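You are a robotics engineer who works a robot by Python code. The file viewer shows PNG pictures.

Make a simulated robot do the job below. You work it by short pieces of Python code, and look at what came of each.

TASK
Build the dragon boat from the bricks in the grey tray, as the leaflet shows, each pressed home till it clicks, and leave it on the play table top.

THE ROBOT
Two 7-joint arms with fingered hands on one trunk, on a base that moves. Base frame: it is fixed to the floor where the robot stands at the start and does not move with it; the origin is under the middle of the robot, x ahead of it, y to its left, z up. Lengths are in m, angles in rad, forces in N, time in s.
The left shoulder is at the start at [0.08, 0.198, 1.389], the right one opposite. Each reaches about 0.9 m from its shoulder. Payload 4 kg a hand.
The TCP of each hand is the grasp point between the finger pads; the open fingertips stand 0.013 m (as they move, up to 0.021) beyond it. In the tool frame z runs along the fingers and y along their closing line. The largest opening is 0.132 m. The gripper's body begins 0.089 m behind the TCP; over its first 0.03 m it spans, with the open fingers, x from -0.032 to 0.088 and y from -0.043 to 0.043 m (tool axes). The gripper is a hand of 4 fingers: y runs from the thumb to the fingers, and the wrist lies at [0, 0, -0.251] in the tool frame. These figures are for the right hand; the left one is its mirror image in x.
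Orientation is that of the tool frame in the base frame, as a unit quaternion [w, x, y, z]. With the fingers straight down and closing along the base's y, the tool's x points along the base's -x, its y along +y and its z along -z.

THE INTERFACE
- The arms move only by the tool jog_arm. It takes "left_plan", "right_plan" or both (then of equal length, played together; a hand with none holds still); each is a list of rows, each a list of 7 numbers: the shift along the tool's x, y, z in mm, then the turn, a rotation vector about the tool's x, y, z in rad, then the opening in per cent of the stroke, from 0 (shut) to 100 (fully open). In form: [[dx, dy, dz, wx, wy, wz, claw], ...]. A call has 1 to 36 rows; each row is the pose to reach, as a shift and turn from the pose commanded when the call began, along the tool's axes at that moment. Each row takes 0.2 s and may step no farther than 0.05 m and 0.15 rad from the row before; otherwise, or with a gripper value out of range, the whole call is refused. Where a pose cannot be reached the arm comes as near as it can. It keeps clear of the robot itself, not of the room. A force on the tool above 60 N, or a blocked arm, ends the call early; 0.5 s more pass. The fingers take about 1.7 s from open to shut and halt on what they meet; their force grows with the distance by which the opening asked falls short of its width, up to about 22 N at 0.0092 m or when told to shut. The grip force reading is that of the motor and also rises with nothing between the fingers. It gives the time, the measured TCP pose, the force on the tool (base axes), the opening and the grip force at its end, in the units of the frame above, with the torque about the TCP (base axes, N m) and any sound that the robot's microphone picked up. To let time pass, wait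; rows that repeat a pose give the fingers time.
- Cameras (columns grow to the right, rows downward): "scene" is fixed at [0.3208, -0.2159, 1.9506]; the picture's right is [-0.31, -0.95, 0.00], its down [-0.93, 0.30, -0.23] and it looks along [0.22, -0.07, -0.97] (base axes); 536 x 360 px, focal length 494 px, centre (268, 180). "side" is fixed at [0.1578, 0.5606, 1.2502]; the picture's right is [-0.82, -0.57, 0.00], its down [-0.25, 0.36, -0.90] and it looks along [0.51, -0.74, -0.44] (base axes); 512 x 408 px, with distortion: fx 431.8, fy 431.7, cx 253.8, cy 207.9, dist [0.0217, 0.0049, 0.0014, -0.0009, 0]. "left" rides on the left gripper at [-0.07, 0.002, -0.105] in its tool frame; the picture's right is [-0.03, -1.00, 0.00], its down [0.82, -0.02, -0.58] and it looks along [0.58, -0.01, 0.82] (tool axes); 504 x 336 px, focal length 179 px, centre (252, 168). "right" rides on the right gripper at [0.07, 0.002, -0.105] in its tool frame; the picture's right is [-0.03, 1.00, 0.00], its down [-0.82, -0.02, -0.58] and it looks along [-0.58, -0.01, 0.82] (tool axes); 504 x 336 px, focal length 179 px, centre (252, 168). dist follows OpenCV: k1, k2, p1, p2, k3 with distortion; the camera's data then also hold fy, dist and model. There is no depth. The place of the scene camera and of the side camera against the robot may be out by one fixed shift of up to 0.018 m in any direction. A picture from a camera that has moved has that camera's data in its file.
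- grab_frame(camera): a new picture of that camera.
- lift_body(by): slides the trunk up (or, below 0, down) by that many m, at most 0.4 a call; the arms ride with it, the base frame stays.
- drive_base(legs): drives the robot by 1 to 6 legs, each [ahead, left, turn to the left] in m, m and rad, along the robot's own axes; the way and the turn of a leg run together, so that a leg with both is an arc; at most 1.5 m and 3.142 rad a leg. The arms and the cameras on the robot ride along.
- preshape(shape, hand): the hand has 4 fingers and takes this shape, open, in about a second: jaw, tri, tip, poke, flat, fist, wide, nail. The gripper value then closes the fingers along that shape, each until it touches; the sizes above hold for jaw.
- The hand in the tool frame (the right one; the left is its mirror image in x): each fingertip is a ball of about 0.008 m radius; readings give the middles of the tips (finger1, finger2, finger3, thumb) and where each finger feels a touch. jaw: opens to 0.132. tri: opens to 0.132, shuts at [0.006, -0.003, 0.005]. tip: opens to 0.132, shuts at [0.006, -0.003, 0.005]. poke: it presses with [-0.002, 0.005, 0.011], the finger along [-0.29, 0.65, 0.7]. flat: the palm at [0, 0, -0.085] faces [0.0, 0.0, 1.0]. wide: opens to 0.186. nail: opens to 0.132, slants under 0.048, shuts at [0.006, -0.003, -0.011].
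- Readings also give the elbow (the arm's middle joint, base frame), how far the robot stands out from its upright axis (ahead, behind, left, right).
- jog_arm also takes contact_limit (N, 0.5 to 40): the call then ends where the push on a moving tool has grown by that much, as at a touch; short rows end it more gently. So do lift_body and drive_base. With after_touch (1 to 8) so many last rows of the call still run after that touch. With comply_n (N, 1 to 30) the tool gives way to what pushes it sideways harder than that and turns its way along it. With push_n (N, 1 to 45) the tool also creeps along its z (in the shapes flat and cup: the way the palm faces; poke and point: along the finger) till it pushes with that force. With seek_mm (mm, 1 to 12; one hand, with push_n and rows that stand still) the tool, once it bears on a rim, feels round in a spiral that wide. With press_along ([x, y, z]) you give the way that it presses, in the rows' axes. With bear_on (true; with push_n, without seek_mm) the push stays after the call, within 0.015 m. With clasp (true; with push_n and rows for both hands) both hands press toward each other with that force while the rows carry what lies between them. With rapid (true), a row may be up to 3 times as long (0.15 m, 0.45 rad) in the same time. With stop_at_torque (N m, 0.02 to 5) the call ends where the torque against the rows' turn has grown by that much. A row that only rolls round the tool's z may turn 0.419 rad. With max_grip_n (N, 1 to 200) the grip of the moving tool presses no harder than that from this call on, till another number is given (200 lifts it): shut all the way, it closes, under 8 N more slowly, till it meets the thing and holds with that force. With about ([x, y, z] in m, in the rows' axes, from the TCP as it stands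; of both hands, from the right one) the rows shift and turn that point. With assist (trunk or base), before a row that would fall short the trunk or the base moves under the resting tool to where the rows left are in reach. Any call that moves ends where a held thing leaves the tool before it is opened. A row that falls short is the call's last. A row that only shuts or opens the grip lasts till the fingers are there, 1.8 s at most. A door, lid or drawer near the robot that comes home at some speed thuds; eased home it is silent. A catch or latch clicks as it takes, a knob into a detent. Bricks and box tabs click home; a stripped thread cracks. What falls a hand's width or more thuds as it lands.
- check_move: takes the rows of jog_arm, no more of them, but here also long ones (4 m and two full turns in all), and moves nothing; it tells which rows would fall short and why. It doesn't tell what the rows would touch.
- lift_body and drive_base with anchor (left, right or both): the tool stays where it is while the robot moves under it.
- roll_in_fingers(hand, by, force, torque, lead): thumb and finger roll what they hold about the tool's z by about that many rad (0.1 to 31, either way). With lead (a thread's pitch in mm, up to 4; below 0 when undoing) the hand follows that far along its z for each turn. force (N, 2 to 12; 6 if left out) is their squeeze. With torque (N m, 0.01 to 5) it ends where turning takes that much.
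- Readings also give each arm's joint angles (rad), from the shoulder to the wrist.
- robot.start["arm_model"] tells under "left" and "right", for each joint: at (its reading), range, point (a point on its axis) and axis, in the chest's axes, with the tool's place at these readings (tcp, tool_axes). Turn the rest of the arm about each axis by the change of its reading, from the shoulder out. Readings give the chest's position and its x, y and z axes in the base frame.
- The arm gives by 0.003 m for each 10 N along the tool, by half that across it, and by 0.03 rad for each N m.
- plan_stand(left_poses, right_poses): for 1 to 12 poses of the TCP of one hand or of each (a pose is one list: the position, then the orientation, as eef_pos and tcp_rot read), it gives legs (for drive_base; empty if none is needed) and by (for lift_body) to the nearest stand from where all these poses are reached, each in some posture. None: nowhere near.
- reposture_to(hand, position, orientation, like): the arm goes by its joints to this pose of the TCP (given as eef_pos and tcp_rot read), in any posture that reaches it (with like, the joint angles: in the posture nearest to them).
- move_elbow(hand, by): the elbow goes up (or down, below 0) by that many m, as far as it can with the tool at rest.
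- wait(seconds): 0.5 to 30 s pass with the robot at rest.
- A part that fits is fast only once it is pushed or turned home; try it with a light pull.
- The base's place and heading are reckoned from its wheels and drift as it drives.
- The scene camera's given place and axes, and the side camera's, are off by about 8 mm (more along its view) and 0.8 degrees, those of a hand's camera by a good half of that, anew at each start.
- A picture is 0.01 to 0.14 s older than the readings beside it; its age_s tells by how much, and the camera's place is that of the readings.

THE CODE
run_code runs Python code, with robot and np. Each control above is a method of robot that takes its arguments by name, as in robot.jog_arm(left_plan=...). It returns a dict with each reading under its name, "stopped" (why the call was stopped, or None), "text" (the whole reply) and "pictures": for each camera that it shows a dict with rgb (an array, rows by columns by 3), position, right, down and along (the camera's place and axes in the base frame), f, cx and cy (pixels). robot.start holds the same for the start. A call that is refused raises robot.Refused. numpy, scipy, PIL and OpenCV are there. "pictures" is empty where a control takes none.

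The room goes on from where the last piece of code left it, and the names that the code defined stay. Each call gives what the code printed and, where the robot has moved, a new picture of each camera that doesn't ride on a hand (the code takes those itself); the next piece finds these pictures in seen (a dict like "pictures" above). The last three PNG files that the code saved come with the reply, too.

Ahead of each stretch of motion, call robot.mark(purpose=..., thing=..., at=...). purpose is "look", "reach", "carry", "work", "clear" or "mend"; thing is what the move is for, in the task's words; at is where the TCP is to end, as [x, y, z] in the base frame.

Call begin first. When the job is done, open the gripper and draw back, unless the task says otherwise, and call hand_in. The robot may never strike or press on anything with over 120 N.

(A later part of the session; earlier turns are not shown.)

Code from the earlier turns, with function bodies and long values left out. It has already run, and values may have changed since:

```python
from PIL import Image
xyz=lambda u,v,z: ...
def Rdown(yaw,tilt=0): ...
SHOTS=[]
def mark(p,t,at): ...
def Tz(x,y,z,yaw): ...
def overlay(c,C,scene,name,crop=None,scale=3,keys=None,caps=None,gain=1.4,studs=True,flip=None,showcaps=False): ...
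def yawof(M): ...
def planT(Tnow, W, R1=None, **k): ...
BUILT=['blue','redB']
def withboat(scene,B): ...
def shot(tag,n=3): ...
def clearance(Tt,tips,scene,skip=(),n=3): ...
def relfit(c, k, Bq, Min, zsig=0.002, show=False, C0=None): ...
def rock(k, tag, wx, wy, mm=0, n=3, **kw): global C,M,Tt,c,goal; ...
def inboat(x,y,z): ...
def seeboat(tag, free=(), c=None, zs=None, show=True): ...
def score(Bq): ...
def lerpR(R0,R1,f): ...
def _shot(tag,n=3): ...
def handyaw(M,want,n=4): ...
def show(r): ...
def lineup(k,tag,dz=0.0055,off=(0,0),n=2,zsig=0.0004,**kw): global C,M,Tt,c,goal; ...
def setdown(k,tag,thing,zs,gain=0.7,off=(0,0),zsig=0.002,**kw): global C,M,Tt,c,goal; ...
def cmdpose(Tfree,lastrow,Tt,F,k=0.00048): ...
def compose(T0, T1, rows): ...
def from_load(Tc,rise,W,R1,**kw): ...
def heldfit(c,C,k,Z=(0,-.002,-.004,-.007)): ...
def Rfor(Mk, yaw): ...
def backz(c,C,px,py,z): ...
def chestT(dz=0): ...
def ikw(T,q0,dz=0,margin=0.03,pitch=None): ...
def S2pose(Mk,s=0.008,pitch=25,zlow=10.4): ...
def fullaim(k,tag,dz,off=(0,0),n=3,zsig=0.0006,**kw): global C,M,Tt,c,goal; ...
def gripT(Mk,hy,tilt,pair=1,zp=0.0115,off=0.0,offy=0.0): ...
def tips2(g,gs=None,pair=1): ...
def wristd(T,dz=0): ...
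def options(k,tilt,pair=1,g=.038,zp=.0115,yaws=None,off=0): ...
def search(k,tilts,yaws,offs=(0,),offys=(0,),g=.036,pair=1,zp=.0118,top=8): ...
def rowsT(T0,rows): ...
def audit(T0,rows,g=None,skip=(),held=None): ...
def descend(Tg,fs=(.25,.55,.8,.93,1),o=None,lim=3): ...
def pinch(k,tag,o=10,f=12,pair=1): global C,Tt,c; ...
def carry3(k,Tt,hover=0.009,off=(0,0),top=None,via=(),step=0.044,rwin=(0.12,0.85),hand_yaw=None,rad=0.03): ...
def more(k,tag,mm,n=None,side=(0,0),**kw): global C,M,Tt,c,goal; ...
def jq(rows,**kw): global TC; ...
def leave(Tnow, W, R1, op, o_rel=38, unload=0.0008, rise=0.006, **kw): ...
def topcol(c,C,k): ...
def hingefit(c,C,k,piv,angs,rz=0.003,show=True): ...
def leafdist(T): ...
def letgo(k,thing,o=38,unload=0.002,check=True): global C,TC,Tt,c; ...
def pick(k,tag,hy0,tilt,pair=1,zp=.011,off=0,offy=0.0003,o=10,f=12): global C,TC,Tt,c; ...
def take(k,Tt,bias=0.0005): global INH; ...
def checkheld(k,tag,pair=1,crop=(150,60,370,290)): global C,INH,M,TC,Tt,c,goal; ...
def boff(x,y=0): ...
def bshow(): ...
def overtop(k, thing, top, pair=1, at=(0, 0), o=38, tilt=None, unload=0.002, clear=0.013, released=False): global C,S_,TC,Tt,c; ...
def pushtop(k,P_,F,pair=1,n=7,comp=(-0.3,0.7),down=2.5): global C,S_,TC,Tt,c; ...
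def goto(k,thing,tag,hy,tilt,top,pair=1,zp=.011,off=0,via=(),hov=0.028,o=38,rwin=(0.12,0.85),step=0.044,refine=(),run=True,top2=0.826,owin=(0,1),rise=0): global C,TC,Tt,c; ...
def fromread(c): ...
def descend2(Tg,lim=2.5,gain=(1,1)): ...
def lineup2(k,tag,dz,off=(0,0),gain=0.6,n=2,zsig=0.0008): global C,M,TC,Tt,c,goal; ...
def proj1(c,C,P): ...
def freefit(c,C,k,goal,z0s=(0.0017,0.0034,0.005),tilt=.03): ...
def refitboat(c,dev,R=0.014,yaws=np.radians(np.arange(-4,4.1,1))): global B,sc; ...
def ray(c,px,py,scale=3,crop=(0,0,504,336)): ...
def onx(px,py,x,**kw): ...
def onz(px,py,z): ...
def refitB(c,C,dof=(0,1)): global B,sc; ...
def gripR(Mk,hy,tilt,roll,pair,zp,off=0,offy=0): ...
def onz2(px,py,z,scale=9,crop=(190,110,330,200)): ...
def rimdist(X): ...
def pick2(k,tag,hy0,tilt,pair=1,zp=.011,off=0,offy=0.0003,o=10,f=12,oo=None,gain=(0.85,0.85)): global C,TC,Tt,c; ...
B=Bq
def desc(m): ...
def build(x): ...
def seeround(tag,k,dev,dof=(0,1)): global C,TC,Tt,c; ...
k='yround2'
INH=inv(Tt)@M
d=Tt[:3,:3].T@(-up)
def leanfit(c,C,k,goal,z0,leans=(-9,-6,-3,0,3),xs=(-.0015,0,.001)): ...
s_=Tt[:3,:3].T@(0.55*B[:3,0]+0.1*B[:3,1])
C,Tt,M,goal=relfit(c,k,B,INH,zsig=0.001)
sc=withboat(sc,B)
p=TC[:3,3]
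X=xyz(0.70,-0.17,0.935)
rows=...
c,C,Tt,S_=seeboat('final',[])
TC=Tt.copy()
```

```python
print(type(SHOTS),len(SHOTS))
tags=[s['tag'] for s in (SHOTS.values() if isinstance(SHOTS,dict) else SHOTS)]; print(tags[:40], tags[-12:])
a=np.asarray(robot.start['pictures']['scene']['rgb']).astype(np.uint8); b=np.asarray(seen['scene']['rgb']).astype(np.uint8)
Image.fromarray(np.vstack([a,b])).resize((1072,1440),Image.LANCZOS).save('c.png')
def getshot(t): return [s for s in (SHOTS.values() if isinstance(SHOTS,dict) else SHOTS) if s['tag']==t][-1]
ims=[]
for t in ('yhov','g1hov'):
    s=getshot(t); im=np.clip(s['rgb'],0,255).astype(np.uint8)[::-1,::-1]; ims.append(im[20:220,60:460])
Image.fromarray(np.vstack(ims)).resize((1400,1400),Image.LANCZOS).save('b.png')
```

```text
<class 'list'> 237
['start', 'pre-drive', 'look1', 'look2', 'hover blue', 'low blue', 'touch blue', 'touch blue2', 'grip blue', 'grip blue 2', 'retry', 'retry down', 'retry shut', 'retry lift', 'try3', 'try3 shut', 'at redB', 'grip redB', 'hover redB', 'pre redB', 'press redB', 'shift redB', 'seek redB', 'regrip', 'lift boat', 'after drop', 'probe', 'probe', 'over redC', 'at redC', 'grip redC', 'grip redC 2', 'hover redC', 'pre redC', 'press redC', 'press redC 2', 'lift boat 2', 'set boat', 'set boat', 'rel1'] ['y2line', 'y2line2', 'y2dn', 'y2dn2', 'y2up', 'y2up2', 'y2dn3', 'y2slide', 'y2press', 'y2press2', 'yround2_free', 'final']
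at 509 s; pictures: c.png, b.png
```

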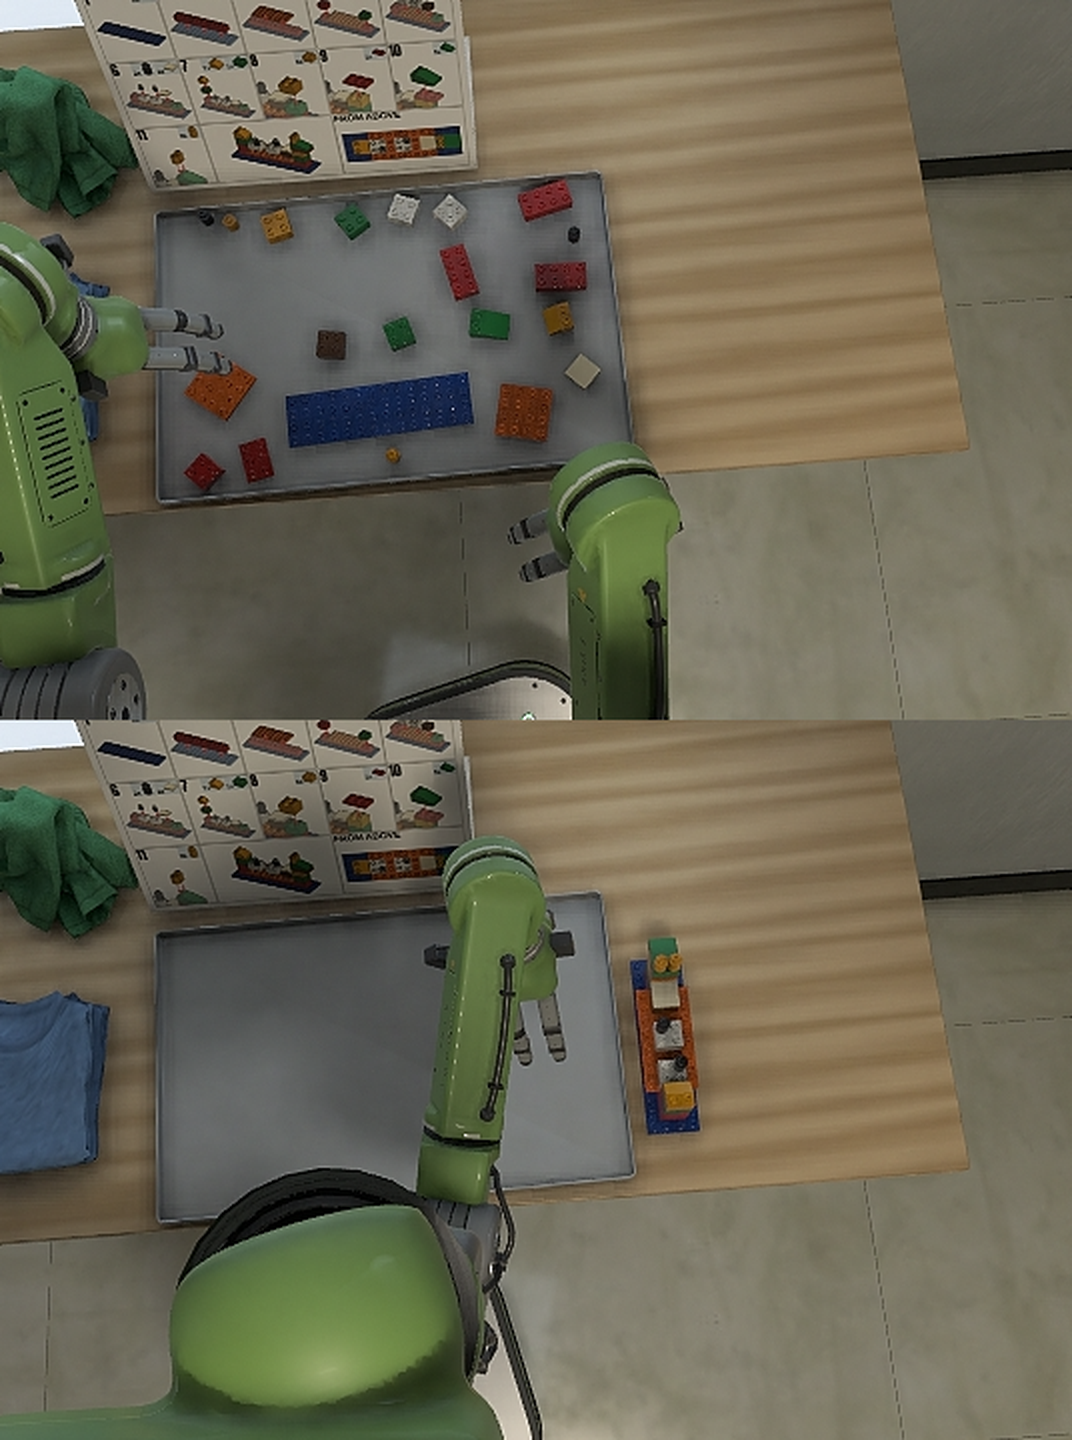

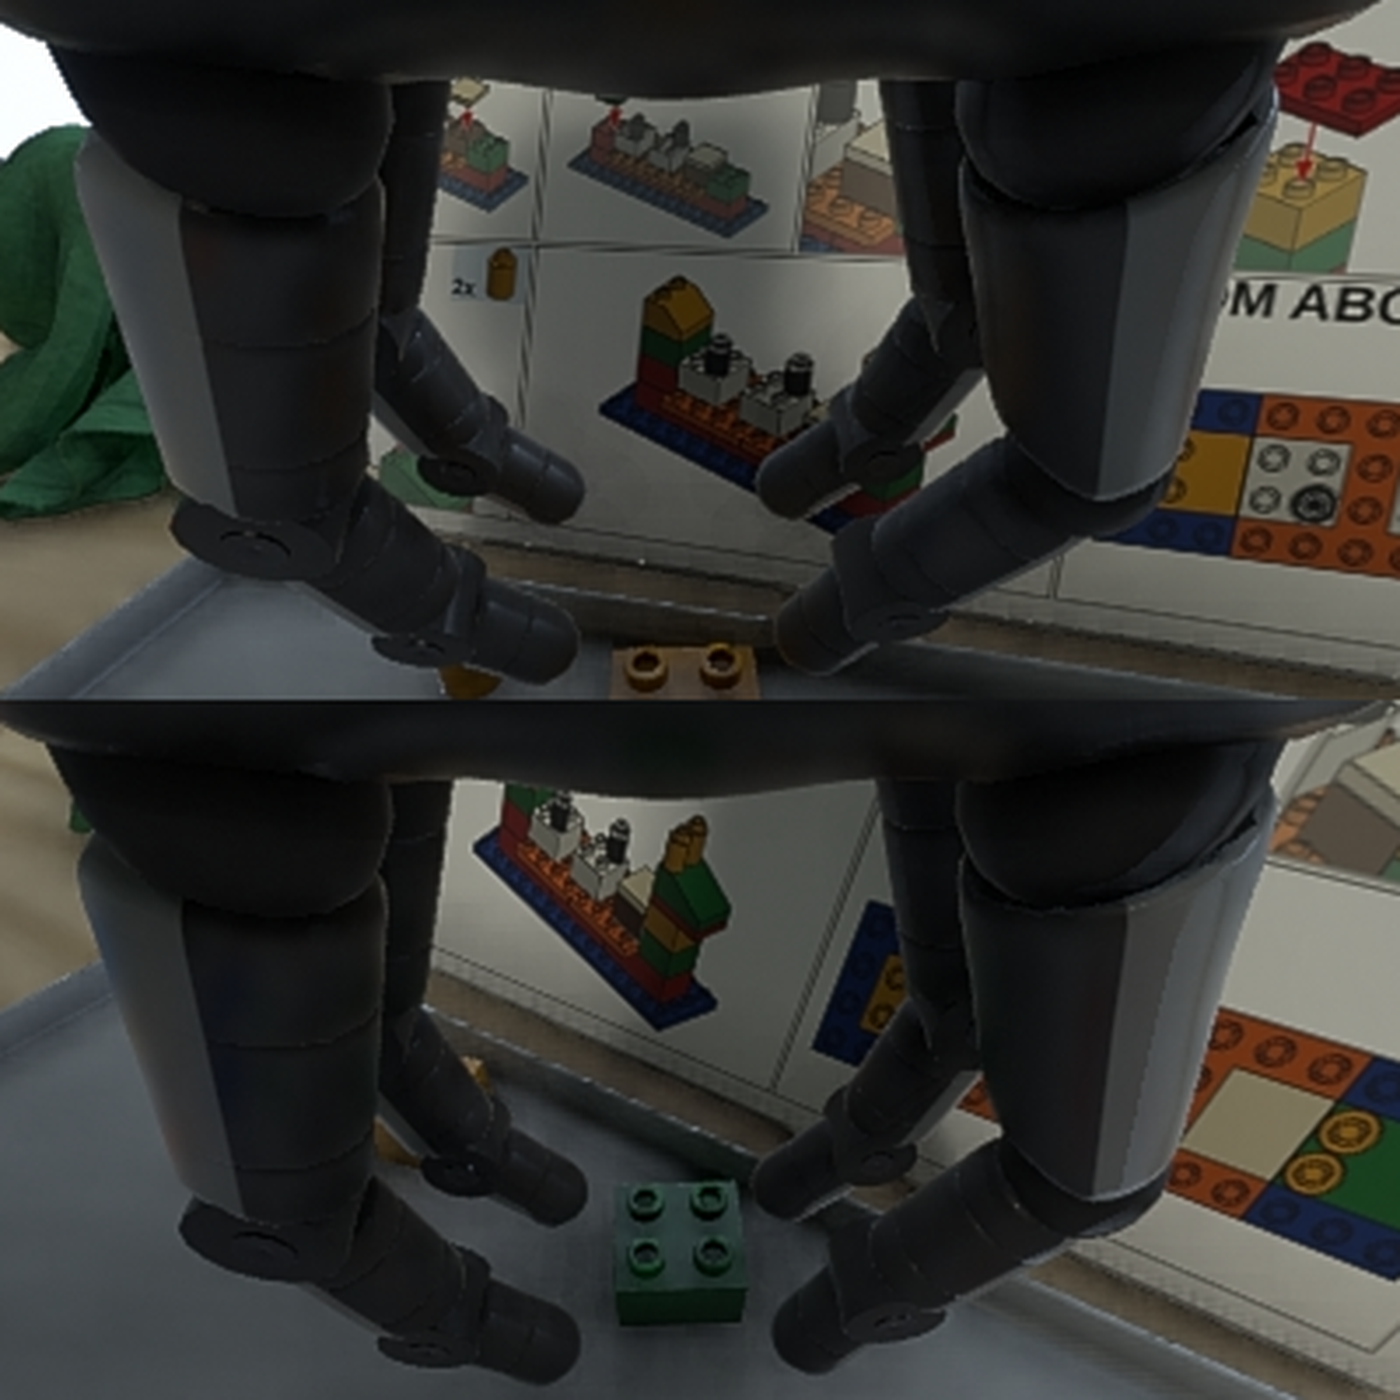

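Request:
hand_in()

```text
Handed in.
```

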